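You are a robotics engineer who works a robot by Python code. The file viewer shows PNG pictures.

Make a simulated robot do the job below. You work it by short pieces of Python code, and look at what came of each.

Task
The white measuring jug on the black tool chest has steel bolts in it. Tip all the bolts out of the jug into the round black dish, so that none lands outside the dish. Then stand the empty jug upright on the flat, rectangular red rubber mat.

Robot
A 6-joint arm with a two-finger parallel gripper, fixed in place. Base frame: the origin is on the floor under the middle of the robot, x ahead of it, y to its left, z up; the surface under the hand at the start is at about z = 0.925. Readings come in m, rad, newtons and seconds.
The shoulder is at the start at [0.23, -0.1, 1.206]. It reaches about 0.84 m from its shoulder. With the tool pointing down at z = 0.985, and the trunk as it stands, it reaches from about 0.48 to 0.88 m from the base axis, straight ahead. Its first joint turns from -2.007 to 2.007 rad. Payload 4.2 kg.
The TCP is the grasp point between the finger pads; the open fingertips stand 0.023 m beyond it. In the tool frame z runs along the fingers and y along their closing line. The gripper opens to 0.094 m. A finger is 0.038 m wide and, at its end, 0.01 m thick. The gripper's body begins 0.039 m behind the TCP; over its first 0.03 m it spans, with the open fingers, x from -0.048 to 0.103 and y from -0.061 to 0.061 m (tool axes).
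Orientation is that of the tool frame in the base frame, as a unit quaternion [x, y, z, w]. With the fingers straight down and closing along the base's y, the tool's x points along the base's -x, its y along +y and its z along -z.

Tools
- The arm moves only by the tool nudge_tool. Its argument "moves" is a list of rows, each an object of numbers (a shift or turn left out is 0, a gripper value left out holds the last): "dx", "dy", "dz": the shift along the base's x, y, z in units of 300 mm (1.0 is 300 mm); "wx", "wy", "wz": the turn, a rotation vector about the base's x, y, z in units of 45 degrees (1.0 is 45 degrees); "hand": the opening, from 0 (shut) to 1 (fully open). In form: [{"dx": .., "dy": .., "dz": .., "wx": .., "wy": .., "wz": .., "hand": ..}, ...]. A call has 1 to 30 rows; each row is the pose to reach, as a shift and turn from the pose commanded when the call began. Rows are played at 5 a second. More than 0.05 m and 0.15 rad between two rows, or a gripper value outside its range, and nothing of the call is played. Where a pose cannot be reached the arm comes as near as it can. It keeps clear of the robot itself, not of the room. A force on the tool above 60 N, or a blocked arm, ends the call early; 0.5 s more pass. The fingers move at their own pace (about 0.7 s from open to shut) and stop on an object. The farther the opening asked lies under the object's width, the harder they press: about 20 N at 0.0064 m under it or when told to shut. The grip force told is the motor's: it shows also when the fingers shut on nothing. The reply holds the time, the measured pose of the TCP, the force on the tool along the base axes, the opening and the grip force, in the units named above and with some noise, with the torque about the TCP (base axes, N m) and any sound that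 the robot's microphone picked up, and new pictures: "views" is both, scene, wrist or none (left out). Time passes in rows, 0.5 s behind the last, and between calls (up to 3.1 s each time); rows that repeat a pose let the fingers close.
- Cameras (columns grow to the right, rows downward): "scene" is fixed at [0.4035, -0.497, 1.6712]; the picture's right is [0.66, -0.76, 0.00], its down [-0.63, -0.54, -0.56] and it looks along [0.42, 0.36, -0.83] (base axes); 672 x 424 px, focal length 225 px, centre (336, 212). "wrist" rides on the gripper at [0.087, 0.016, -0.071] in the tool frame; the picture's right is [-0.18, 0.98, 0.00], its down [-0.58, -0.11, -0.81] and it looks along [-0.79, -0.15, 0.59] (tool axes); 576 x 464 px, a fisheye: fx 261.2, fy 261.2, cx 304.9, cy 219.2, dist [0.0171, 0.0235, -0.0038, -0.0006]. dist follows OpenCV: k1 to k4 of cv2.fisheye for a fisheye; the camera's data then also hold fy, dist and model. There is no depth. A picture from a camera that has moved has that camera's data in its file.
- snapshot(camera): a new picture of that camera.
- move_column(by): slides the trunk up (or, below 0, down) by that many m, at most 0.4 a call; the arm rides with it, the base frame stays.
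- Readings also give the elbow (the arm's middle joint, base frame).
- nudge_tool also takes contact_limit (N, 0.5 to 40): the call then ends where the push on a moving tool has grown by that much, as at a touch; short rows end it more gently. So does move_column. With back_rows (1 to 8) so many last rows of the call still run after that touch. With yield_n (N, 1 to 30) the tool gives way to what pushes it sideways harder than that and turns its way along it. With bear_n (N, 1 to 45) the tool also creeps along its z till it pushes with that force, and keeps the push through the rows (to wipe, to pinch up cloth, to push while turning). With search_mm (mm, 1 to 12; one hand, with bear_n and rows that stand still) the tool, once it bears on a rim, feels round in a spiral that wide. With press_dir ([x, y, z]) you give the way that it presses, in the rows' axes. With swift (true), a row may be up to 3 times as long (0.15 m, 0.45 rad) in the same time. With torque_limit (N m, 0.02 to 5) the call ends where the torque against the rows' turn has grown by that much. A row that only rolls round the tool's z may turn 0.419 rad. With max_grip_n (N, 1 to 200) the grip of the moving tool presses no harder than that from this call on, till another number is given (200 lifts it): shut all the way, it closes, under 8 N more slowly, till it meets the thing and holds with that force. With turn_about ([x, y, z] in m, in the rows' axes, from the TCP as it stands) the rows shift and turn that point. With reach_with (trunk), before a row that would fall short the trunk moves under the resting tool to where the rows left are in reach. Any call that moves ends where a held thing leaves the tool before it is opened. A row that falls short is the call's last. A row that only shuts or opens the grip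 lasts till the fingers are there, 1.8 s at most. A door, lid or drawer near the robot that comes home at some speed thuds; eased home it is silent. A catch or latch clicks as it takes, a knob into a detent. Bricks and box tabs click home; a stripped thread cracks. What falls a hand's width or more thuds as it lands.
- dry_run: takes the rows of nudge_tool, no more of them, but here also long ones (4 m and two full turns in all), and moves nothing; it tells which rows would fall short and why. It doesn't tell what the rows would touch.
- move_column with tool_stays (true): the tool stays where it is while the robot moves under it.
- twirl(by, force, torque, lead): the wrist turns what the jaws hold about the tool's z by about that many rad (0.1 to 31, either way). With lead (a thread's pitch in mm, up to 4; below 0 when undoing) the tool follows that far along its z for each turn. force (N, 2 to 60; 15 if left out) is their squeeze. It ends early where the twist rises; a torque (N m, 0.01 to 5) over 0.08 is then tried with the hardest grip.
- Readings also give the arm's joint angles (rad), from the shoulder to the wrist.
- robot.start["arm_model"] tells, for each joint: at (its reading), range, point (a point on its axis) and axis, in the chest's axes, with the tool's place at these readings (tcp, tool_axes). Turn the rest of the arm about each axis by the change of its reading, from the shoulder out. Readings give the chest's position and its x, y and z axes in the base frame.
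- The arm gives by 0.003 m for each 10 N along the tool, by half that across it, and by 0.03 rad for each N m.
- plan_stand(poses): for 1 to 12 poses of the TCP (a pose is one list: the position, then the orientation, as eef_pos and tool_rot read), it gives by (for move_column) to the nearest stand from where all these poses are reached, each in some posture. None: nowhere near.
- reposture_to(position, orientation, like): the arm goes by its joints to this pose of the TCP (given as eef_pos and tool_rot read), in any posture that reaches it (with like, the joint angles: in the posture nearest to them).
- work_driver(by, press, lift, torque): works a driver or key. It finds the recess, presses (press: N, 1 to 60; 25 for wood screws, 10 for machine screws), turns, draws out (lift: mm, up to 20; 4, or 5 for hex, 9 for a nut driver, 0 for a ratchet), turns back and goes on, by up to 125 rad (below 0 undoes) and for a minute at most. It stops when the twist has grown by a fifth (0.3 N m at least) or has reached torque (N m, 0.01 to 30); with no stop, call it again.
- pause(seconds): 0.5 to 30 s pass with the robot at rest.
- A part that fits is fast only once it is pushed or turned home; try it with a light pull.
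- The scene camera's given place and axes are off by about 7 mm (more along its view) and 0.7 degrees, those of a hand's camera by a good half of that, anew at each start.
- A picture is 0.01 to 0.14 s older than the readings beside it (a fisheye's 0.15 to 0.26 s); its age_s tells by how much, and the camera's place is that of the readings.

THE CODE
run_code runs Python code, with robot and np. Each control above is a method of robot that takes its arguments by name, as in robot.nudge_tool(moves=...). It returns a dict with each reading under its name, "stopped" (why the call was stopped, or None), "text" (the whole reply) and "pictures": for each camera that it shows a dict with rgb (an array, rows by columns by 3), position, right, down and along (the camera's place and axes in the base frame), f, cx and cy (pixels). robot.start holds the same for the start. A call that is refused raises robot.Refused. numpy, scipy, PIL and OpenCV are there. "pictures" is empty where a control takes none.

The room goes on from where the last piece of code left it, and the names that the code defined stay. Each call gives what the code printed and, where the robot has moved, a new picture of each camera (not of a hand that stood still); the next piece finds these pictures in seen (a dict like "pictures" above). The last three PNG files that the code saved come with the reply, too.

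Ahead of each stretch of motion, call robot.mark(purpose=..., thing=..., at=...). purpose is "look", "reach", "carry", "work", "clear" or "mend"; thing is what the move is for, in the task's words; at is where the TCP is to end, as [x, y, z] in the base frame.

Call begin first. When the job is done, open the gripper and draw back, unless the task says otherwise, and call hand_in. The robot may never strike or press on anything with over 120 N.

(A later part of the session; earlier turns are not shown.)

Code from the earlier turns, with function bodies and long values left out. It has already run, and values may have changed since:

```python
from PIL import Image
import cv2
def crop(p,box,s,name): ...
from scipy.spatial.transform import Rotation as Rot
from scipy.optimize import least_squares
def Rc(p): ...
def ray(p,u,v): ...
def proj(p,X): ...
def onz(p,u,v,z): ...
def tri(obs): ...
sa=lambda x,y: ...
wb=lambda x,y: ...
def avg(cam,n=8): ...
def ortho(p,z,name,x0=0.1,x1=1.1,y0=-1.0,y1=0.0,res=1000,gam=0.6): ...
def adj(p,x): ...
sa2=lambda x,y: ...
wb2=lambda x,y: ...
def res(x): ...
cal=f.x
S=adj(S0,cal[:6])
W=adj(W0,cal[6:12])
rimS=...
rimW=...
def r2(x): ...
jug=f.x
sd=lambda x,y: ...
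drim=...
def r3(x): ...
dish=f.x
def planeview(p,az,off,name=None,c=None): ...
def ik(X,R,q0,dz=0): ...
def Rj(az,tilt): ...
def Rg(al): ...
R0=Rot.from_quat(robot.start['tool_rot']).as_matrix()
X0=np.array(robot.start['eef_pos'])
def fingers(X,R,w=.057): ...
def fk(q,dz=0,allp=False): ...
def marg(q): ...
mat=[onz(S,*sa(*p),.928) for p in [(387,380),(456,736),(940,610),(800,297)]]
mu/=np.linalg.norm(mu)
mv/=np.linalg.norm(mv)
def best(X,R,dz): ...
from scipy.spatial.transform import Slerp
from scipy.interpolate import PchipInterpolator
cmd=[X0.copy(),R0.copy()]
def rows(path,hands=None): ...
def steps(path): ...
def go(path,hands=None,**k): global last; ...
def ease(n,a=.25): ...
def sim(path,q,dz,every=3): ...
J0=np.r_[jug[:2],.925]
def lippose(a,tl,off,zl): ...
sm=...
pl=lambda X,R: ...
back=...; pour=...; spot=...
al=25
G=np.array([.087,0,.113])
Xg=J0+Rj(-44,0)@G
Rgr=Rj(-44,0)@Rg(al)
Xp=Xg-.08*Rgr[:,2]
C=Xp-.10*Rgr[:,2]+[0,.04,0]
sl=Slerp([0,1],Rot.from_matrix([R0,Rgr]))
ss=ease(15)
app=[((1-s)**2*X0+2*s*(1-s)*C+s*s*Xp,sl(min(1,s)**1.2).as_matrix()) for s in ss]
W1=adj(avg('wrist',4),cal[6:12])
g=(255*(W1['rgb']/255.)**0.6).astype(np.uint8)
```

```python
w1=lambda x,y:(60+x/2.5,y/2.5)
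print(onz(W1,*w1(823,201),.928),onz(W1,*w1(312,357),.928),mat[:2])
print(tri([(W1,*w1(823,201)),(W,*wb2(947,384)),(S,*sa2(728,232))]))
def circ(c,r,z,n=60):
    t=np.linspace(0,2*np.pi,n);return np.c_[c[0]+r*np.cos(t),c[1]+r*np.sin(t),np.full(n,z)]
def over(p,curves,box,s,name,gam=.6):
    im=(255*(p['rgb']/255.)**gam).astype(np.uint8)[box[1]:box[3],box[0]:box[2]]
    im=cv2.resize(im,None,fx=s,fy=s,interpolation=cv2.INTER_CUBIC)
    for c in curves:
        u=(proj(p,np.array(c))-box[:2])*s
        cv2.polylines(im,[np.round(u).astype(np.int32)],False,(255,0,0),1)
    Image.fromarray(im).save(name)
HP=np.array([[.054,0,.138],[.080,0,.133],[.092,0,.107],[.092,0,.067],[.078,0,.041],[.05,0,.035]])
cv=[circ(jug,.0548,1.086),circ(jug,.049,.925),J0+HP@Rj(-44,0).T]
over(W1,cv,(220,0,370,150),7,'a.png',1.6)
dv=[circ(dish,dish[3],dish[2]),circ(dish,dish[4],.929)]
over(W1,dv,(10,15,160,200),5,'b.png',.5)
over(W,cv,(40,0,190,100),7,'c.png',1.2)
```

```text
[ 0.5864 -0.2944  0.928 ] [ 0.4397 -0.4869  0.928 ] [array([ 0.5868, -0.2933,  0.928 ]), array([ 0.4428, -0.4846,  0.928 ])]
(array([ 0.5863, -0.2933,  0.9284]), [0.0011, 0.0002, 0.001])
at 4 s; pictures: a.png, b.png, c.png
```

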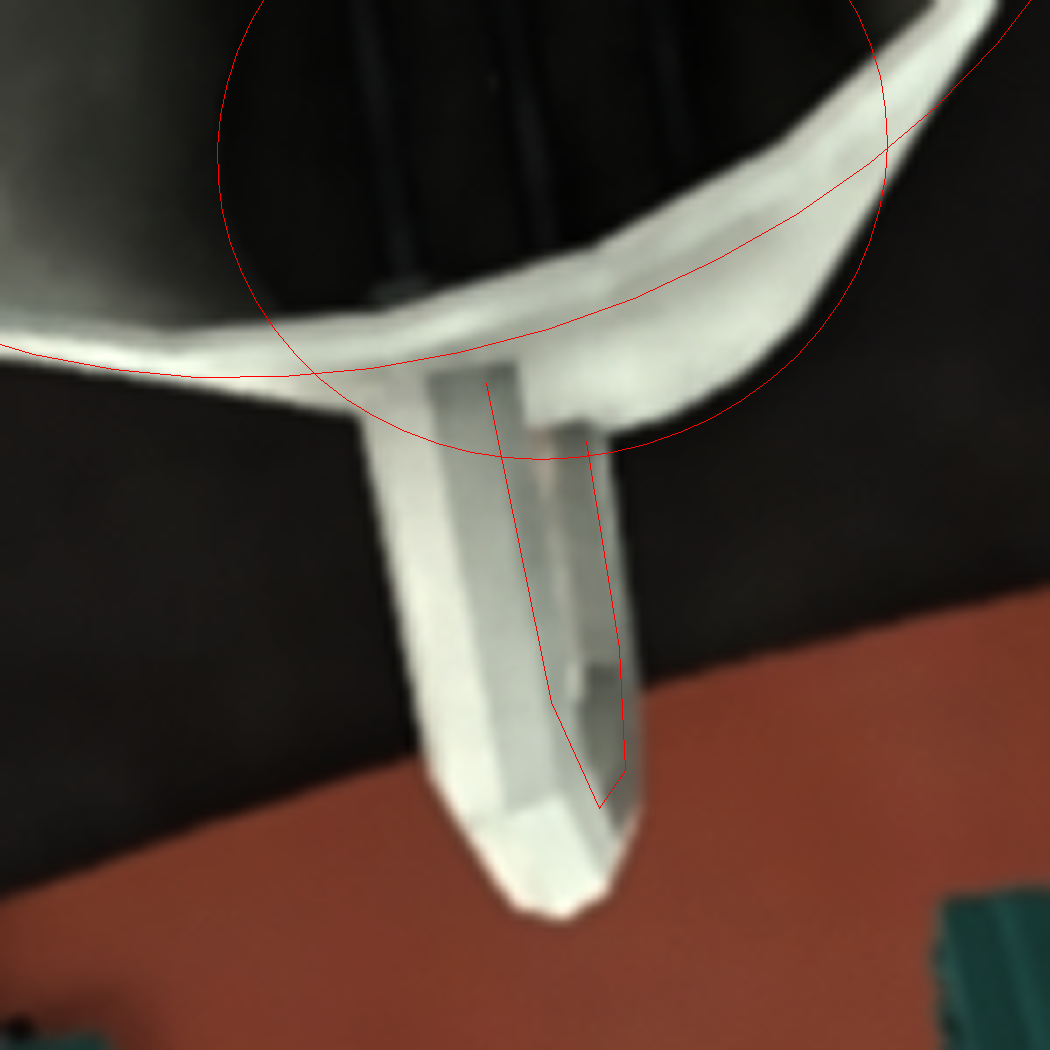

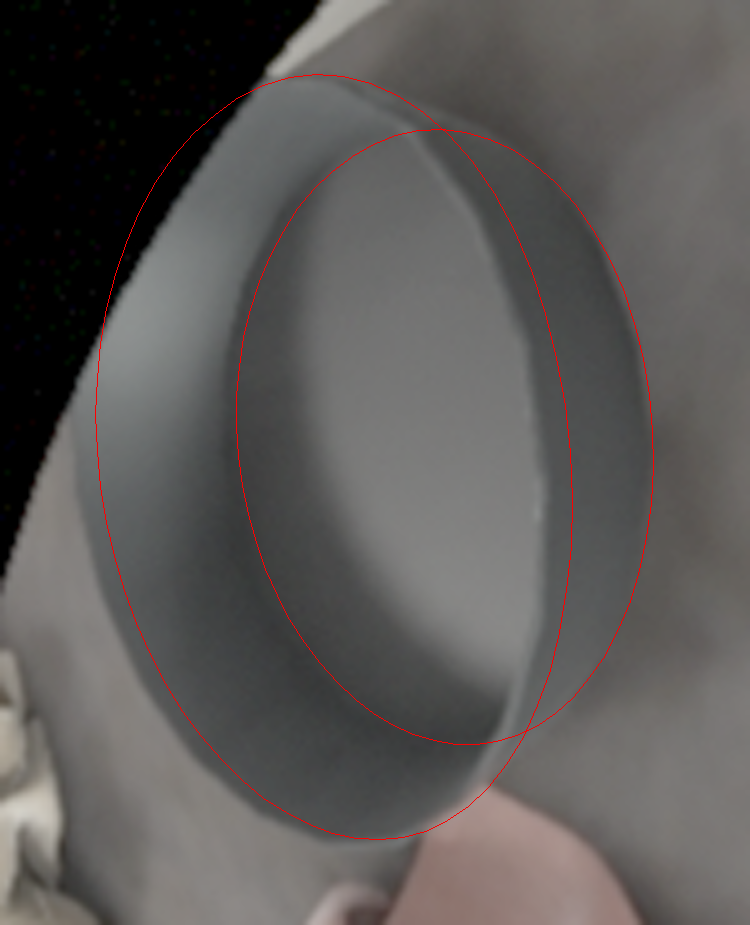

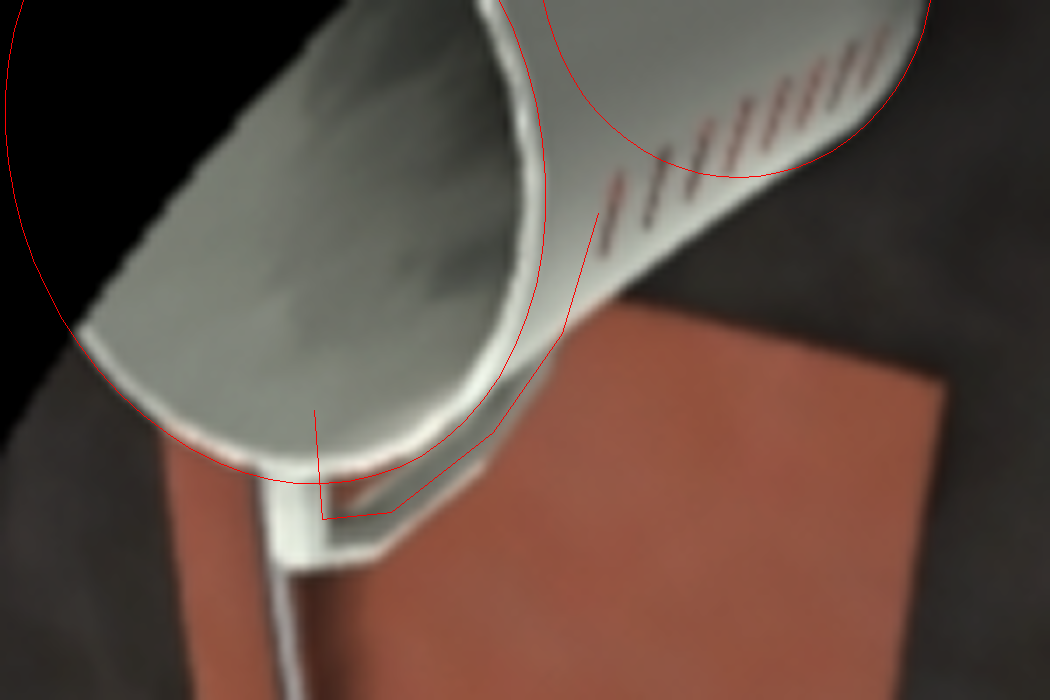

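```python
wa=lambda x,y:(220+x/7,y/7)
def jl(X): 
    d=X-J0;return 'r %.4f az %.1f z %.4f'%(np.hypot(*d[:2]),np.degrees(np.arctan2(d[1],d[0])),X[2])
for a,b in [((503,815),(280,570)),((557,793),(308,566)),((562,920),(378,557)),((606,890),(385,545))]:
    X,e=tri([(W1,*wa(*a)),(W,*wb2(*b))]);print(X,e,jl(X))
for a,z in [((425,375),1.07),((503,815),1.067),((562,920),1.035),((360,415),1.064),((425,775),1.062),((517,360),1.066),((557,793),1.063)]:
    X=onz(W1,*wa(*a),z);print(X,jl(X))
wd=lambda x,y:(10+x/5,15+y/5)
drimW=[wd(*p) for p in [(335,80),(408,125),(477,215),(528,345),(547,490),(542,630),(515,740),(410,840),(330,840),(260,812),(190,755),(135,675),(95,585),(75,480)]]
def r4(x):
    return [np.linalg.norm(onz(S,*u,x[2])[:2]-x[:2])-x[3] for u in drim]+[np.linalg.norm(onz(W1,*u,x[2])[:2]-x[:2])-x[3] for u in drimW]
f=least_squares(r4,dish[:4]);print(f.x,f.fun);dish=np.r_[f.x,.087]
rimW1=[w1(*p) for p in [(243,5),(275,60),(325,100),(390,126)]]+[wa(*p) for p in [(170,365),(390,350),(610,280),(800,170),(990,20)]]
def r2(x):
    return [np.linalg.norm(onz(c,*u,x[2])[:2]-x[:2])-x[3] for c,us in ((S,rimS),(W,rimW),(W1,rimW1)) for u in us]
f=least_squares(r2,jug);print(f.x,f.fun)
Image.fromarray(np.hstack([planeview(S,np.radians(-45.5),0),planeview(W,np.radians(-45.5),0.0)])).save('a.png')
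```

```text
[ 0.5349 -0.3654  1.0662] [0.0003, 0.0003] r 0.0881 az -46.7 z 1.0662
[ 0.5374 -0.362   1.0629] [0.0005, 0.0005] r 0.0874 az -43.9 z 1.0629
[ 0.5459 -0.3762  1.0312] [0.0017, 0.0017] r 0.1036 az -46.3 z 1.0312
[ 0.5459 -0.3712  1.0326] [0.0, 0.0] r 0.1000 az -44.4 z 1.0326
[ 0.5105 -0.3409  1.07  ] r 0.0536 az -47.7 z 1.0700
[ 0.5346 -0.3653  1.067 ] r 0.0879 az -46.8 z 1.0670
[ 0.5441 -0.3757  1.035 ] r 0.1020 az -46.9 z 1.0350
[ 0.5069 -0.3463  1.064 ] r 0.0555 az -54.1 z 1.0640
[ 0.5275 -0.3672  1.062 ] r 0.0846 az -51.2 z 1.0620
[ 0.5147 -0.3361  1.066 ] r 0.0532 az -40.8 z 1.0660
[ 0.5369 -0.362   1.063 ] r 0.0871 az -44.2 z 1.0630
[ 0.2856 -0.5176  0.9815  0.0973] [-0.0004 -0.0007 -0.001  -0.0005 -0.0002  0.0002  0.      0.0003 -0.0001
  0.0002  0.0007  0.0004 -0.0003 -0.0003  0.0003 -0.      0.0009  0.0024
 -0.0003 -0.0027 -0.0026 -0.0006  0.0004  0.0024  0.0014]
[ 0.4738 -0.3015  1.0866  0.0549] [ 0.001   0.0016 -0.0008 -0.0009 -0.0005 -0.0001 -0.0002 -0.0007 -0.0005
 -0.0005 -0.0004  0.0011  0.0012  0.0016  0.0013 -0.0002 -0.0002  0.0003
  0.0001  0.0007 -0.0006 -0.0013 -0.0009 -0.0007 -0.0018  0.0021  0.0022
  0.0015  0.0008 -0.0006 -0.0008 -0.0013 -0.0018 -0.0007]
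at 4 s; pictures: a.png
```

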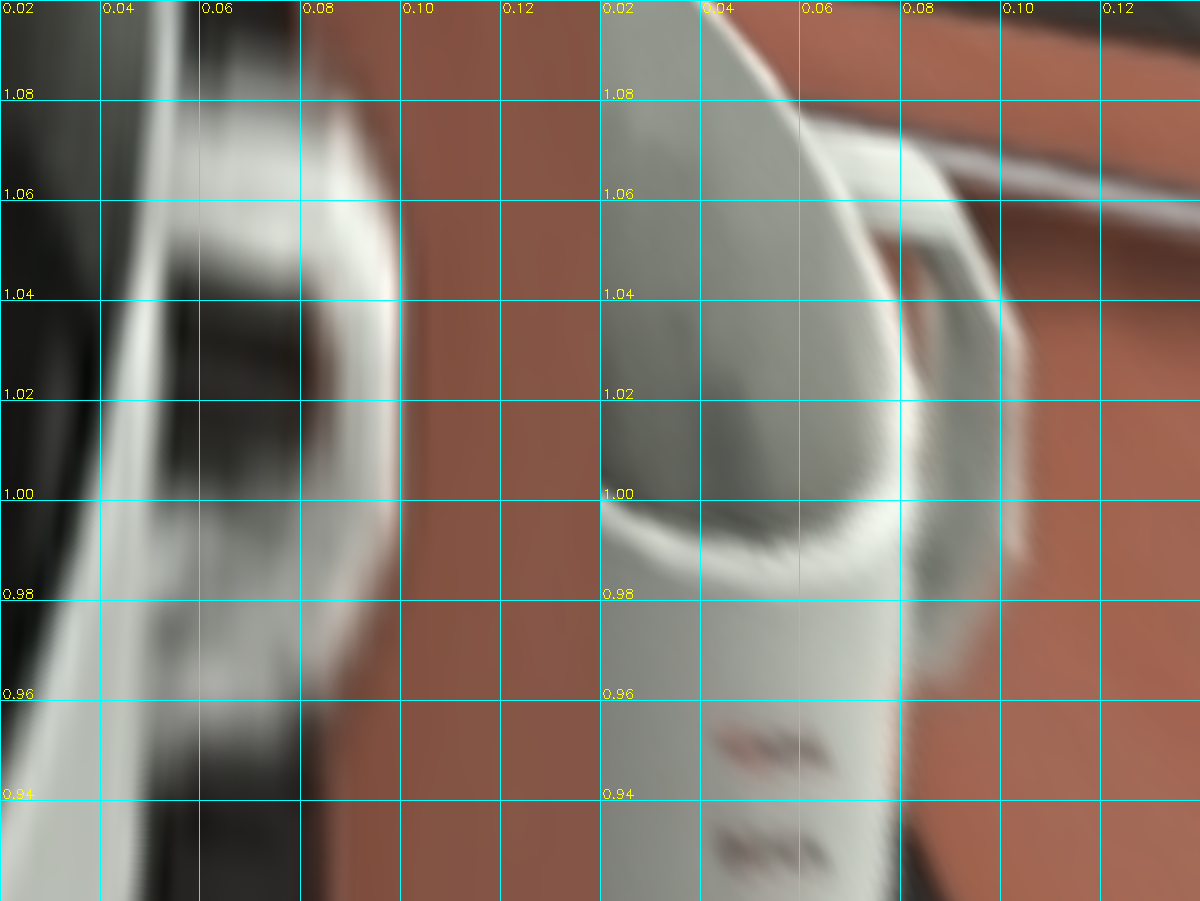

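```python
J0=np.array([.4742,-.3014,.925]);AZ=-46.4;G=np.array([.086,0,.114]);LIP=np.array([-.055,0,.1615])
cmd[0]=np.array(last['eef_pos'])
Xg=J0+Rj(AZ,0)@G;Rgr=Rj(AZ,0)@Rg(al)
sl=Slerp([0,1],Rot.from_matrix([cmd[1],Rgr]));Xa=cmd[0].copy();ss=np.clip(ease(7),0,1)
path=[(Xa+(Xg-Xa)*s,sl(s).as_matrix()) for s in ss]
robot.mark(purpose='reach',thing='white measuring jug',at=list(map(float,Xg)))
r=go(path,hands=.55-.2*ss)
if not r['stopped'] and np.linalg.norm(r['force'])<2:
    r=go([path[-1]]*2,hands=[0,0])
W2=adj(avg('wrist',4),cal[6:12])
g=(255*(W2['rgb']/255.)**0.5).astype(np.uint8)
crop(g,(100,0,480,280),3,'a.png')
```

```text
time_s: 6.0
eef_pos: [0.5307, -0.3643, 1.0403]
tool_rot: [0.385, 0.898, 0.087, -0.198]
force: [-0.3, 0.1, -0.6]
ft_torque: [0.0, -0.03, 0.02]
opening: 0.0337
finger_force: 0.0
joint angles: [0.789, 0.836, 0.0, 1.67, -0.059, 1.091, 0.061]
elbow: [0.4268, -0.3036, 1.4132]
joints allow a turn about the tool's z of: [2.793, -2.967]
trunk travel left (down, up): [-0.801, 0.189]
chest position: [0.2294, 0.0305, 1.2105]
chest axes: [[1.0, 0.0, 0.0002], [0.0, 0.9997, -0.0259], [-0.0002, 0.0259, 0.9997]]
err [-0.0028 -0.0006  0.0013] [ 0.0021 -0.0032 -0.0011]
time_s: 6.8
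eef_pos: [0.5309, -0.3644, 1.0399]
tool_rot: [0.384, 0.898, 0.086, -0.197]
force: [0.6, 0.0, 0.2]
mean force: [0.28, -0.07, 0.29]
ft_torque: [0.03, 0.01, -0.05]
opening: 0.0116
finger_force: 20.0
joint angles: [0.789, 0.836, 0.0, 1.67, -0.059, 1.089, 0.063]
elbow: [0.4268, -0.3036, 1.4132]
joints allow a turn about the tool's z of: [2.793, -2.967]
trunk travel left (down, up): [-0.801, 0.189]
chest position: [0.2295, 0.0306, 1.2105]
chest axes: [[1.0, 0.0, 0.0002], [0.0, 0.9997, -0.026], [-0.0002, 0.026, 0.9997]]
err [-0.0026 -0.0007  0.0009] [-0.     -0.0044  0.001 ]
at 7 s; pictures: scene, wrist, a.png
```

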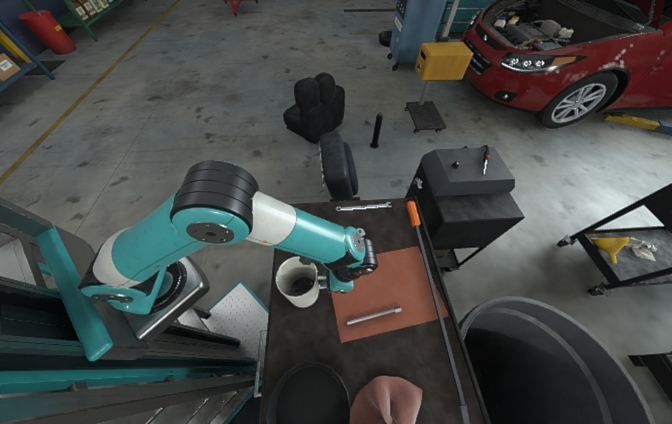

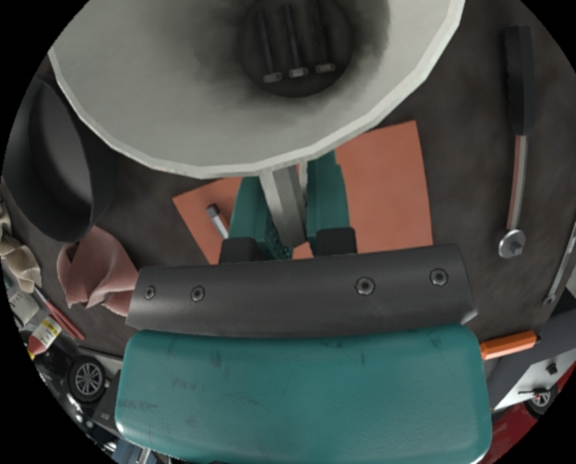

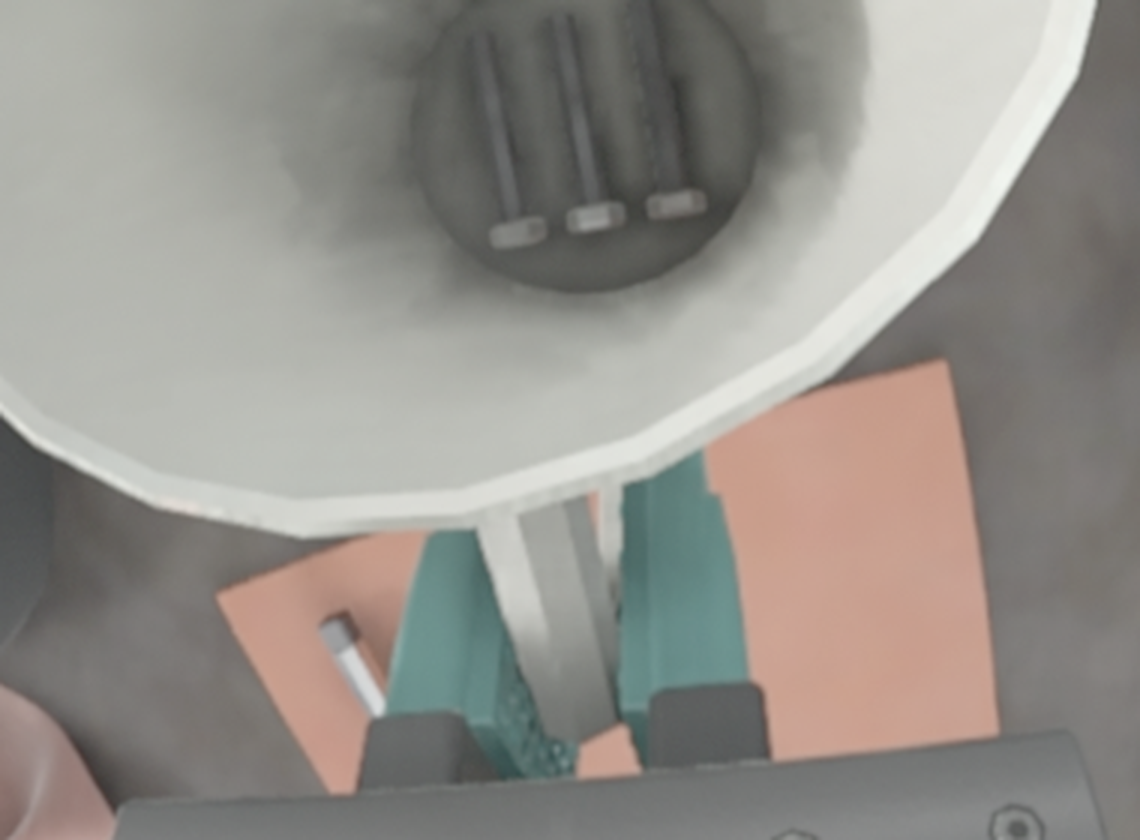

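```python
Xm=np.array(last['eef_pos']);Rm=Rot.from_quat(last['tool_rot']).as_matrix()
G=Rj(AZ,0).T@(Xm-J0);print(G)
Xa=cmd[0].copy();ss=np.clip(ease(6,.4),0,1)
path=[(Xa+np.array([0,0,.06])*s,Rgr) for s in ss]
robot.mark(purpose='carry',thing='white measuring jug',at=list(map(float,path[-1][0])))
r=go(path)
W3=adj(avg('wrist',4),cal[6:12])
g=(255*(W3['rgb']/255.)**0.5).astype(np.uint8)
crop(g,(100,0,480,280),3,'a.png')
```

```text
[ 0.0847 -0.0024  0.1149]
time_s: 8.4
eef_pos: [0.5332, -0.3661, 1.1003]
tool_rot: [0.385, 0.898, 0.085, -0.196]
force: [0.6, 0.2, -0.8]
ft_torque: [-0.08, -0.12, 0.0]
opening: 0.0116
finger_force: 19.5
joint angles: [0.794, 0.719, 0.0, 1.66, -0.073, 1.211, 0.073]
elbow: [0.4097, -0.2839, 1.4467]
joints allow a turn about the tool's z of: [2.793, -3.142]
trunk travel left (down, up): [-0.801, 0.189]
chest position: [0.2296, 0.0306, 1.2105]
chest axes: [[1.0, 0.0, 0.0001], [0.0, 0.9997, -0.026], [-0.0001, 0.026, 0.9997]]
err [-0.0003 -0.0024  0.0013] [-0.003  -0.0053 -0.0006]
at 8 s; pictures: scene, wrist, a.png
```

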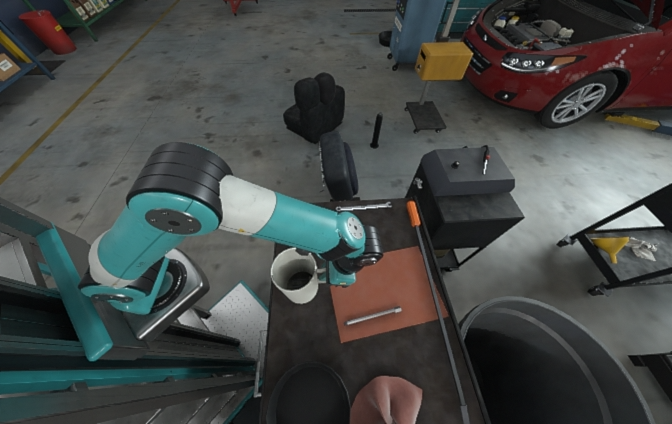

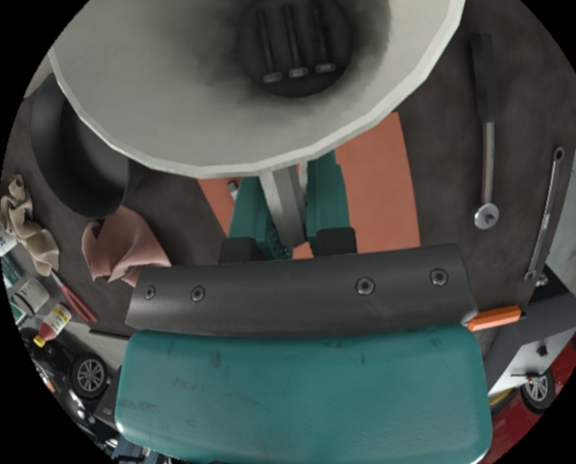

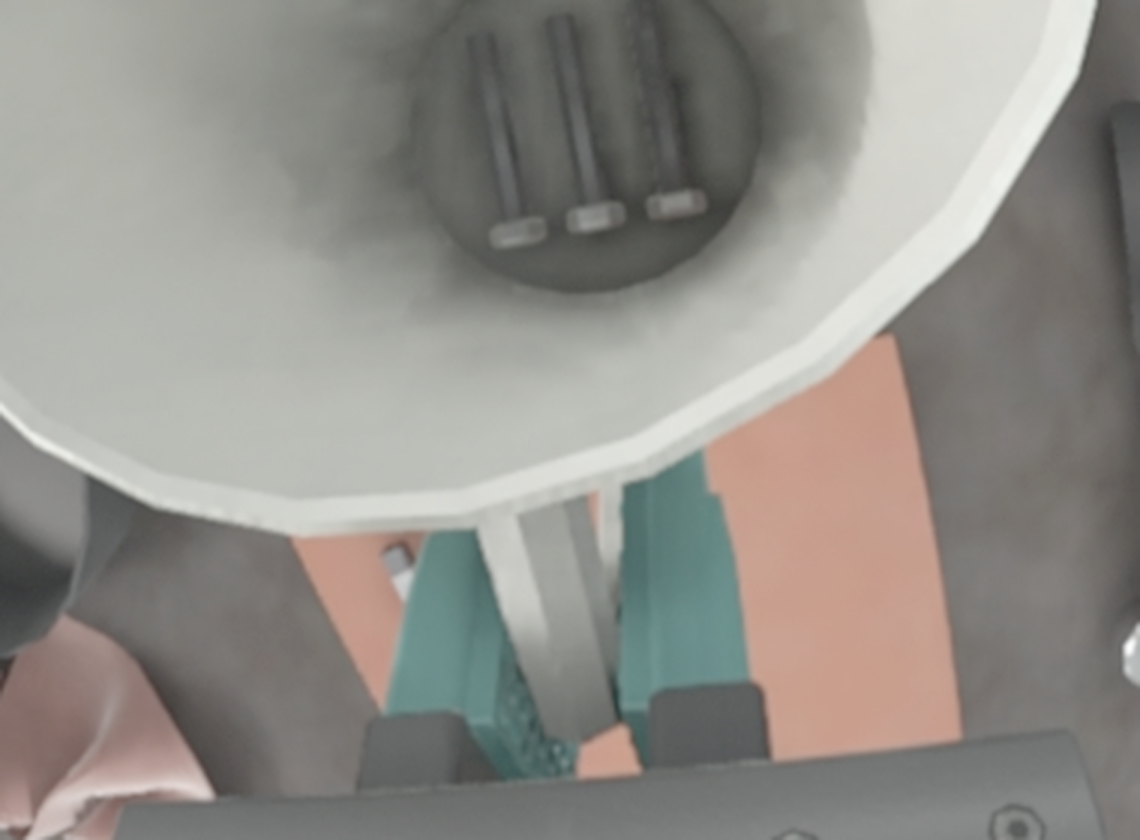

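```python
cb=lambda x,y:((540+x/2.5)/3,(150+y/2.5)/3)
for p in [(140,690),(125,740),(145,800),(230,808),(242,750),(215,695)]:
    d=R0.T@ray(S,*cb(*p));o=R0.T@(S['position']-X0)
    print(p,[o+d*(y-o[1])/d[1] for y in (0,.016,.032)])
for n,a,b in [('glove',(30,250),(45,275)),('glove2',(10,148),(17,178)),('bottle',(24,322),(53,338)),('can',(20,272),(33,295)),('rag',(108,173),(121,207)),('ragtop',(115,228),(127,252))]:
    print(n,tri([(W1,*a),(W3,*b)]),onz(W1,*a,.925))
crop(S,(185,110,290,190),9,'a.png')
crop(W1,(0,130,180,350),4.5,'b.png')
```

```text
(140, 690) [array([ 0.1  ,  0.   , -0.114]), array([ 0.0968,  0.016 , -0.1032]), array([ 0.0935,  0.032 , -0.0924])]
(125, 740) [array([ 0.1096,  0.    , -0.1044]), array([ 0.1068,  0.016 , -0.0933]), array([ 0.1039,  0.032 , -0.0821])]
(145, 800) [array([ 0.1138,  0.    , -0.0872]), array([ 0.1111,  0.016 , -0.0754]), array([ 0.1084,  0.032 , -0.0636])]
(230, 808) [array([ 0.0969,  0.    , -0.0723]), array([ 0.0935,  0.016 , -0.06  ]), array([ 0.0901,  0.032 , -0.0476])]
(242, 750) [array([ 0.0863,  0.    , -0.0855]), array([ 0.0825,  0.016 , -0.0736]), array([ 0.0787,  0.032 , -0.0617])]
(215, 695) [array([ 0.085 ,  0.    , -0.1029]), array([ 0.0811,  0.016 , -0.0917]), array([ 0.0773,  0.032 , -0.0805])]
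glove (array([ 0.1821, -0.9003,  0.9641]), [0.0015, 0.0015]) [ 0.1223 -0.9933  0.925 ]
glove2 (array([ 0.0728, -0.7116,  0.9309]), [0.0003, 0.0003]) [ 0.0637 -0.7189  0.925 ]
bottle (array([ 0.3752, -0.7003,  1.1234]), [0.0122, 0.0122]) [-0.0611 -1.7052  0.925 ]
can (array([ 0.1003, -1.0808,  0.9603]), [0.0016, 0.0016]) [ 0.0421 -1.1802  0.925 ]
rag (array([ 0.3657, -0.5705,  0.9588]), [0.0009, 0.0009]) [ 0.3412 -0.6026  0.925 ]
ragtop (array([ 0.3427, -0.7729,  0.8624]), [0.0004, 0.0004]) [ 0.3783 -0.6947  0.925 ]
at 8 s; pictures: a.png, b.png
```

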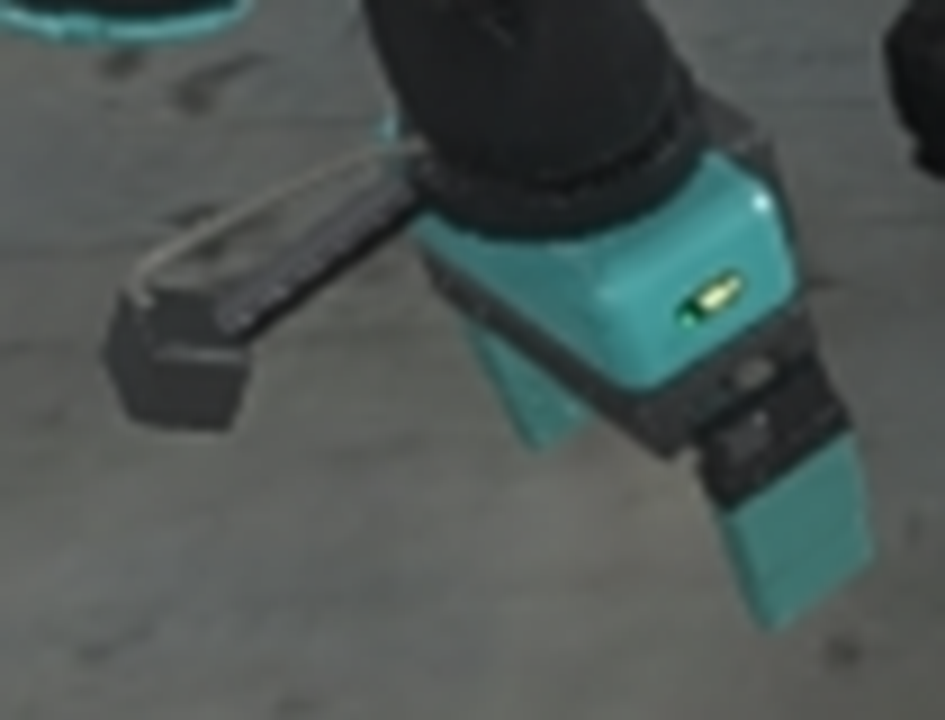

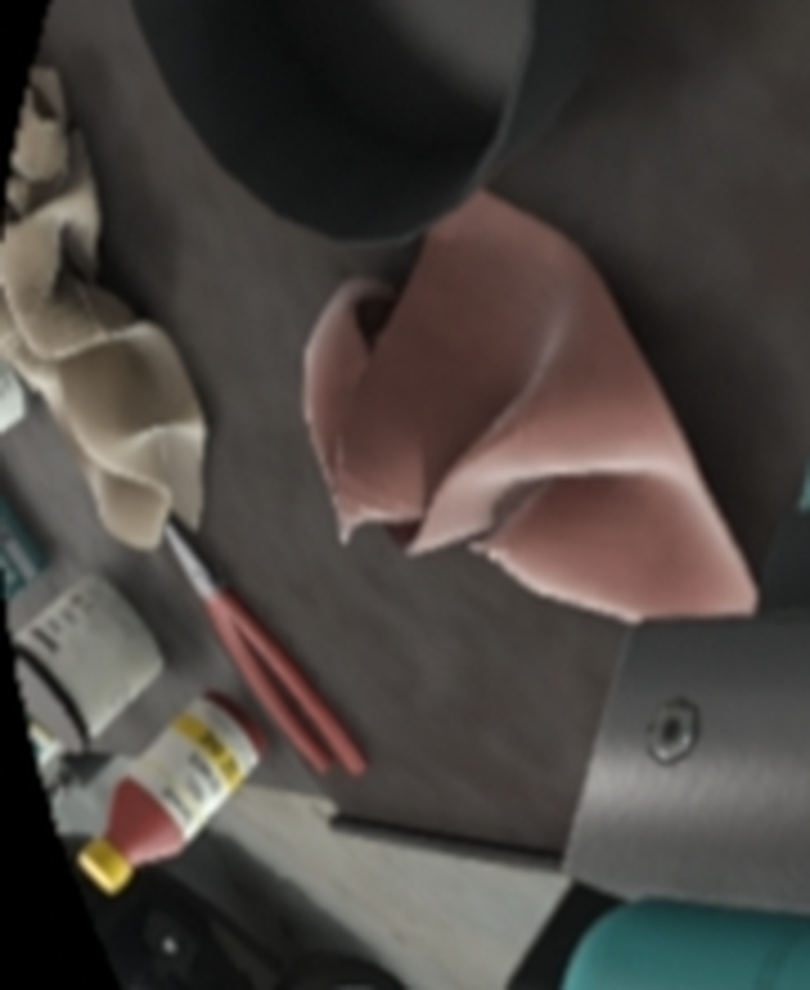

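```python
wr=lambda x,y:(x/4.5,130+y/4.5)
print(tri([(S,*sa(820,945)),(W1,*wr(755,610))]),tri([(S,*sa(655,915)),(W1,*wr(680,460))]),tri([(S,*sa(672,1050)),(W1,*wr(510,480))]))
JP=np.vstack([circ((0,0),.049+.006*z/.1615,z,48) for z in np.linspace(0,.1615,40)])
CAM=np.array([[x,y,z] for x,z in ((.097,-.103),(.107,-.093),(.112,-.075),(.094,-.058)) for y in (0,.035)])
RIM=circ(dish,dish[3],dish[2],200)
from scipy.spatial import cKDTree
rt=cKDTree(RIM)
def clear(X,R):
    Rj_=R@Rg(al).T;pj=X+(JP-G)@Rj_.T;pc=X+CAM@R.T
    return 'jug minz %.3f rim %.3f | cam minz %.3f rim %.3f'%(pj[:,2].min(),rt.query(pj)[0].min(),pc[:,2].min(),rt.query(pc)[0].min())
PA=-83
key=np.array([(65,.03,1.075),(80,.027,1.027),(92,.024,.998),(102,.022,.984),(112,.024,.980),(122,.03,.984),(135,.04,1.015)])
kp=PchipInterpolator(key[:,0],key[:,1:])
pp=lambda t:lippose(PA,t,*kp(t))
for t in range(65,136,7): print(t,pp(t)[0],clear(*pp(t)))
Xa=cmd[0].copy();Xe=pp(65)[0];SH=np.array([.23,-.1])
pol=lambda X:np.array([np.hypot(*(X[:2]-SH)),np.arctan2(X[1]-SH[1],X[0]-SH[0])])
ss=np.clip(ease(20,.3),0,1);carry=[]
for s in ss:
    r_,a_=pol(Xa)*(1-s)+pol(Xe)*s
    z=Xa[2]+(Xe[2]-Xa[2])*(1-(1-s)**3.5)
    carry.append((np.r_[SH+r_*np.array([np.cos(a_),np.sin(a_)]),z],Rj(AZ+(PA-AZ)*s,65*s**1.4)@Rg(al)))
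print(steps(carry))
for c in carry[::2]: print(c[0],clear(*c))
q=sim(carry,last['joint angles'],0)
for dz in (-.1,-.2,-.24): print(dz,ik(*carry[-1],q,dz))
sim([pp(t) for t in (80,100,115,125,135)],q,-.22,1)
print(robot.dry_run(moves=rows(carry))['text'])
print(robot.dry_run(moves=rows(carry[1::2]+[pp(t) for t in range(70,136,5)]))['text'])
print(robot.plan_stand(poses=[pl(*pp(t)) for t in (65,80,100,115,125)])['text'],robot.plan_stand(poses=[pl(*pp(t)) for t in (65,80,100,115,125,135)])['text'])
```

```text
(array([ 0.4958, -0.7113,  0.9155]), [0.0075, 0.0075]) (array([ 0.4498, -0.6282,  0.945 ]), [0.0007, 0.0007]) (array([ 0.4048, -0.6613,  0.9683]), [0.0022, 0.0022])
65 [ 0.2992 -0.6482  1.1819] jug minz 1.012 rim 0.060 | cam minz 1.166 rim 0.193
72 [ 0.2974 -0.6333  1.1694] jug minz 1.007 rim 0.048 | cam minz 1.139 rim 0.169
79 [ 0.2953 -0.6168  1.158 ] jug minz 1.005 rim 0.037 | cam minz 1.112 rim 0.141
86 [ 0.2932 -0.5991  1.1472] jug minz 1.006 rim 0.027 | cam minz 1.086 rim 0.114
93 [ 0.2909 -0.5805  1.1382] jug minz 0.996 rim 0.021 | cam minz 1.062 rim 0.090
100 [ 0.2885 -0.5614  1.1314] jug minz 0.986 rim 0.020 | cam minz 1.043 rim 0.069
107 [ 0.2864 -0.5441  1.1285] jug minz 0.981 rim 0.024 | cam minz 1.028 rim 0.053
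114 [ 0.2845 -0.5284  1.1268] jug minz 0.980 rim 0.031 | cam minz 1.016 rim 0.041
121 [ 0.2829 -0.5153  1.1271] jug minz 0.983 rim 0.039 | cam minz 1.008 rim 0.030
128 [ 0.2814 -0.503   1.1324] jug minz 0.994 rim 0.050 | cam minz 1.006 rim 0.027
135 [ 0.28   -0.4923  1.1468] jug minz 1.015 rim 0.065 | cam minz 1.014 rim 0.036
(np.float64(0.028930917861097447), 0.11095175349840229)
[ 0.533  -0.3656  1.1007] jug minz 0.986 rim 0.142 | cam minz 1.193 rim 0.282
[ 0.5288 -0.381   1.1136] jug minz 0.996 rim 0.131 | cam minz 1.205 rim 0.284
[ 0.5183 -0.4117  1.1349] jug minz 1.010 rim 0.110 | cam minz 1.222 rim 0.284
[ 0.4981 -0.4554  1.1565] jug minz 1.018 rim 0.082 | cam minz 1.235 rim 0.279
[ 0.4708 -0.4998  1.1703] jug minz 1.017 rim 0.056 | cam minz 1.236 rim 0.266
[ 0.437  -0.5421  1.1777] jug minz 1.012 rim 0.036 | cam minz 1.228 rim 0.249
[ 0.3969 -0.5816  1.1809] jug minz 1.007 rim 0.027 | cam minz 1.211 rim 0.230
[ 0.3528 -0.6159  1.1818] jug minz 1.006 rim 0.036 | cam minz 1.191 rim 0.210
[ 0.3191 -0.6372  1.1819] jug minz 1.009 rim 0.052 | cam minz 1.175 rim 0.199
[ 0.3014 -0.6471  1.1819] jug minz 1.012 rim 0.059 | cam minz 1.167 rim 0.194
0 [ 0.533  -0.3656  1.1007] [ 0.8   0.72  1.65 -0.07  1.23  0.08] m0.78 0.0
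3 [ 0.5246 -0.3944  1.1236] [ 0.85  0.69  1.59 -0.07  1.27  0.08] m0.74 0.0
6 [ 0.4981 -0.4554  1.1565] [ 0.98  0.65  1.53 -0.05  1.22  0.06] m0.78 0.0
9 [ 0.4547 -0.5212  1.1746] [ 1.12  0.61  1.53 -0.02  1.04  0.03] m0.84 0.0
12 [ 0.3969 -0.5816  1.1809] [ 1.26  0.57  1.6  -0.01  0.73  0.01] m0.70 0.0
15 [ 0.3342 -0.6282  1.1819] [ 1.39  0.56  1.69 -0.    0.37  0.  ] m0.57 0.0
18 [ 0.3014 -0.6471  1.1819] [ 1.45  0.56  1.73 -0.01  0.19 -0.  ] m0.51 0.0
19 [ 0.2992 -0.6482  1.1819] [ 1.45  0.56  1.73 -0.01  0.17 -0.  ] m0.50 0.0
-0.1 (array([ 1.4537,  0.4326,  0.    ,  1.5975, -0.0062,  0.4396,  0.0005]), np.float64(1.7239577151080278e-10))
-0.2 (array([ 1.4539,  0.3749,  0.    ,  1.3601, -0.0077,  0.7348,  0.0029]), np.float64(8.462691621261284e-10))
-0.24 (array([ 1.4542,  0.3773,  0.    ,  1.2284, -0.009 ,  0.8641,  0.0044]), np.float64(4.758054910060314e-13))
0 [ 0.295  -0.6144  1.1565] [ 1.45  0.2   1.74 -0.01  0.27  0.  ] m0.50 0.0
1 [ 0.2885 -0.5614  1.1314] [ 1.46  0.07  2.18 -0.01 -0.39 -0.  ] m0.38 0.0
2 [ 0.2842 -0.5264  1.1268] [ 1.46  0.06  2.39 -0.01 -0.85 -0.01] m0.18 0.0
3 [ 0.282  -0.5081  1.1287] [ 1.46  0.09  2.48 -0.03 -1.15 -0.03] m0.09 0.0
4 [ 0.28   -0.4923  1.1468] [ 1.44  0.11  2.52  0.04 -1.38  0.04] m0.05 0.0
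every row is in reach
would fall short: row 23, 24 (row 23: joint 3, 5 at its end (1 is at the shoulder); short by 0.011 m and 0.087 rad; the last pose is in reach with the trunk moved by -0.25 m; with reach_with the robot looks for a place from which the rows are in reach)
by: 0.0 by: -0.3
at 8 s; pictures: scene, wrist
```

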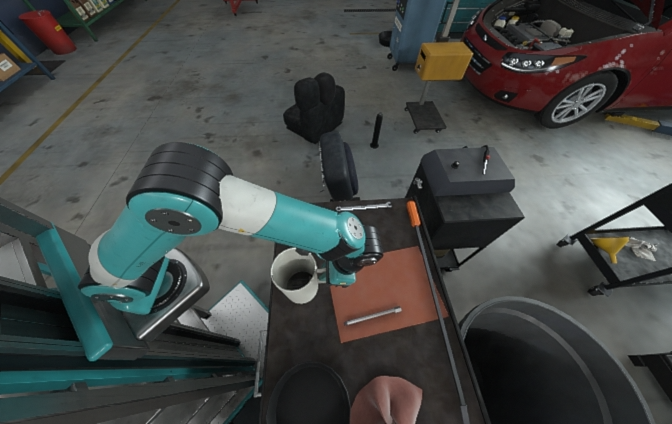

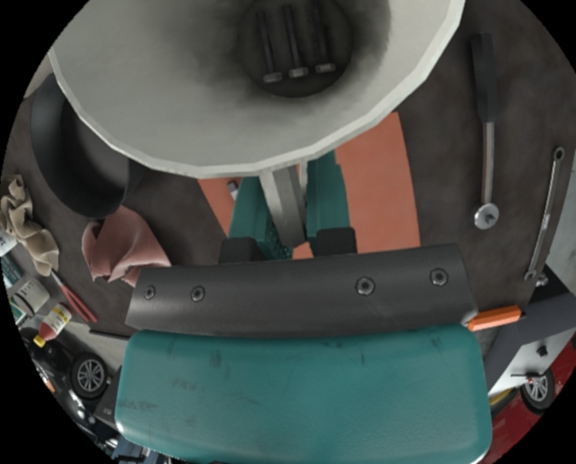

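```python
robot.mark(purpose='carry',thing='white measuring jug',at=list(map(float,carry[-1][0])))
r=go(carry)
W4=adj(avg('wrist',3),cal[6:12]);S4=adj(avg('scene',3),cal[:6])
def jugcurves():
    X=np.array(last['eef_pos']);R=Rot.from_quat(last['tool_rot']).as_matrix()@Rg(al).T
    print('lip',X+R@(LIP-G),'tilt',np.degrees(np.arccos(R[2,2])))
    return [X+(circ((0,0),r,z)-G)@R.T for r,z in ((.055,.1615),(.049,0))]
over(S4,jugcurves()+[RIM],(180,280,440,424),4,'a.png')
over(W4,jugcurves()+[RIM],(0,0,576,300),2,'b.png')
q=sim([pp(t) for t in range(70,126,5)],last['joint angles'],0,1)
```

```text
time_s: 13.5
eef_pos: [0.2978, -0.6484, 1.1828]
tool_rot: [0.621, 0.705, -0.225, 0.258]
force: [0.4, -0.6, -2.3]
ft_torque: [0.02, 0.04, -0.01]
opening: 0.0116
finger_force: 20.0
joint angles: [1.391, 0.48, 0.0, 1.864, 0.044, 0.101, 0.028]
elbow: [0.2665, -0.2914, 1.4991]
joints allow a turn about the tool's z of: [2.967, -2.967]
trunk travel left (down, up): [-0.801, 0.189]
chest position: [0.2101, 0.0003, 1.2164]
chest axes: [[0.9999, 0.0, 0.0163], [0.0, 1.0, -0.0002], [-0.0163, 0.0002, 0.9999]]
err [-0.0014 -0.0002  0.0009] [-0.0003 -0.0032  0.0055]
lip [ 0.2876 -0.5477  1.0758] tilt 65.0404568199824
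lip [ 0.2876 -0.5477  1.0758] tilt 65.0404568199824
0 [ 0.2979 -0.6377  1.1729] [ 1.45  0.55  1.84 -0.01 -0.01 -0.  ] m0.50 0.0
1 [ 0.2965 -0.6264  1.1644] [ 1.45  0.54  1.95 -0.01 -0.19 -0.  ] m0.50 0.0
2 [ 0.295  -0.6144  1.1565] [ 1.45  0.54  2.04 -0.01 -0.37 -0.  ] m0.50 0.0
3 [ 0.2935 -0.6017  1.1487] [ 1.45  0.55  2.13 -0.01 -0.55 -0.  ] m0.44 0.0
4 [ 0.2919 -0.5885  1.1416] [ 1.46  0.57  2.21 -0.01 -0.74 -0.01] m0.36 0.0
5 [ 0.2902 -0.575   1.136 ] [ 1.46  0.6   2.28 -0.01 -0.92 -0.01] m0.29 0.0
6 [ 0.2885 -0.5614  1.1314] [ 1.46  0.63  2.34 -0.02 -1.11 -0.02] m0.23 0.0
7 [ 0.287  -0.5488  1.1292] [ 1.49  0.68  2.38 -0.13 -1.29 -0.13] m0.18 0.0
8 [ 0.2856 -0.5372  1.1275] [ 1.44  0.72  2.42  0.04 -1.46  0.04] m0.15 0.0
9 [ 0.2842 -0.5264  1.1268] [ 1.45  0.78  2.44  0.02 -1.62  0.02] m0.12 0.0
10 [ 0.2831 -0.5171  1.127 ] [ 1.45  0.83  2.46  0.01 -1.78  0.01] m0.11 0.0
11 [ 0.282  -0.5081  1.1287] [ 1.45  0.88  2.46  0.01 -1.92  0.01] m0.09 0.0
at 14 s; pictures: scene, wrist, a.png, b.png
```

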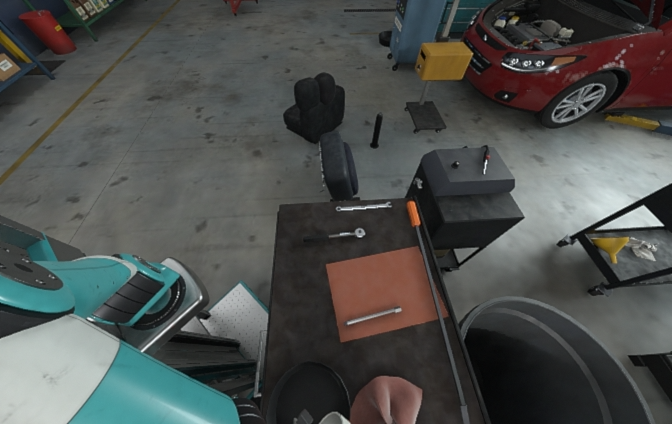

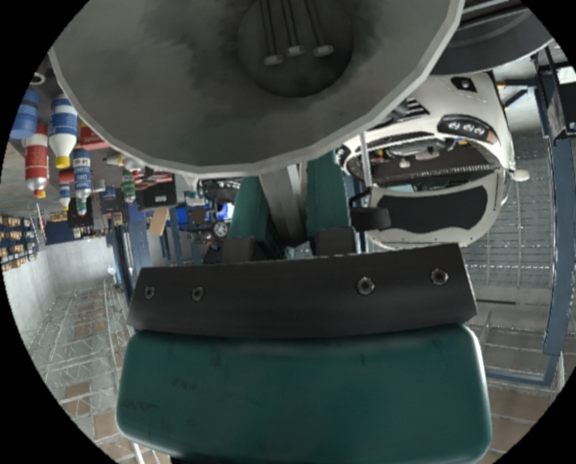

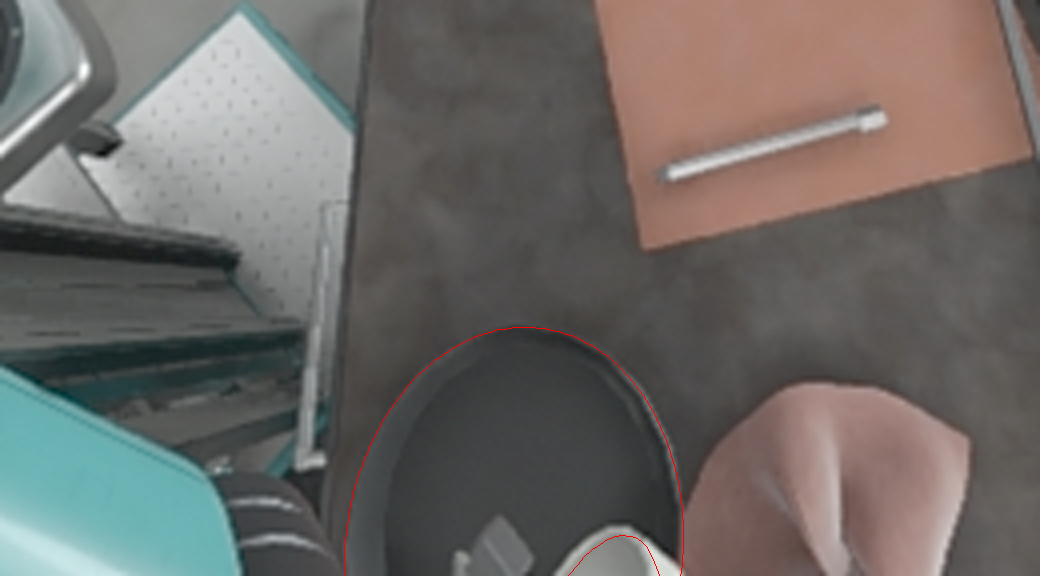

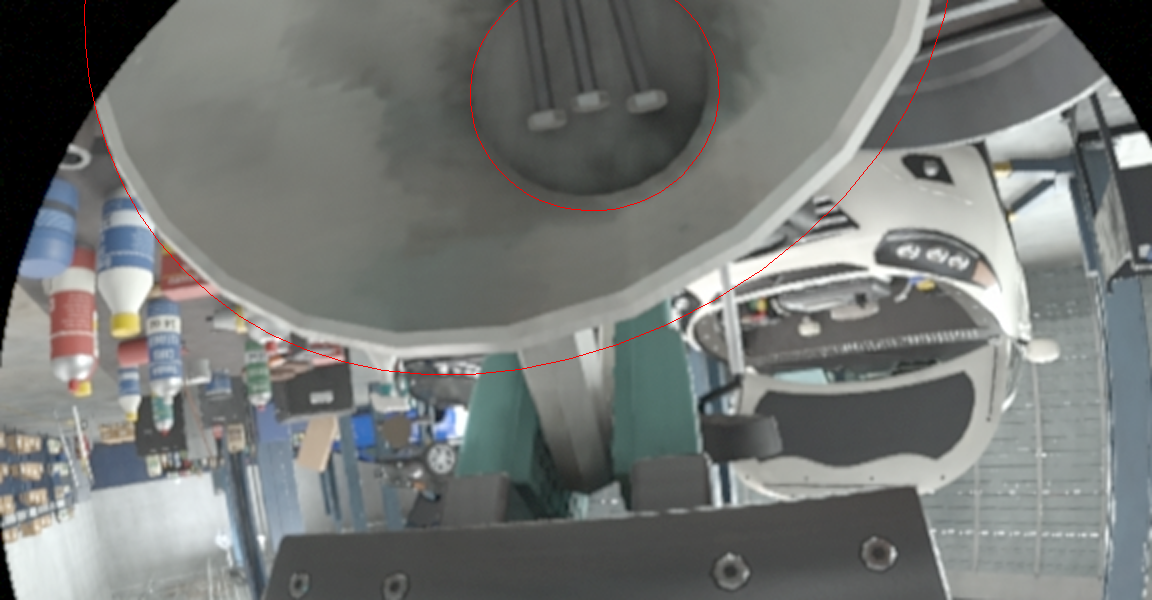

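```python
pp=lambda t:lippose(-83+3.3*sm((t-65)/30),t,*kp(t))
ts=[66.5,69.5,73.5,78,82.5,86.5,90,93,95.5,97.5,99.5,101.2,102.8,104.3,105.8,107.3,108.8,110.3,111.8,113.2,114.3,115]
path=[pp(t) for t in ts]
print(steps(path),clear(*pp(95)),clear(*pp(115)));d=robot.dry_run(moves=rows(path))['text'];print(d)
if d.startswith('every'):
    robot.mark(purpose='work',thing='steel bolts into the round black dish',at=list(map(float,path[-1][0])))
    r=go(path)
    S5=adj(avg('scene',4),cal[:6])
    over(S5,[],(230,330,400,424),6,'a.png');jugcurves()
```

```text
(np.float64(0.013244180917249996), 0.07958487945645114) jug minz 0.993 rim 0.021 | cam minz 1.056 rim 0.083 jug minz 0.981 rim 0.032 | cam minz 1.015 rim 0.039
would fall short: row 14, 15, 16, 17, 18, 19, 20, 21, 22 (row 14: the arm can't take that pose from this posture; short by 0.006 m and 0.035 rad; another posture of the arm reaches the last pose; with reach_with the robot looks for a place from which the rows are in reach)
at 14 s; pictures: scene, wrist
```

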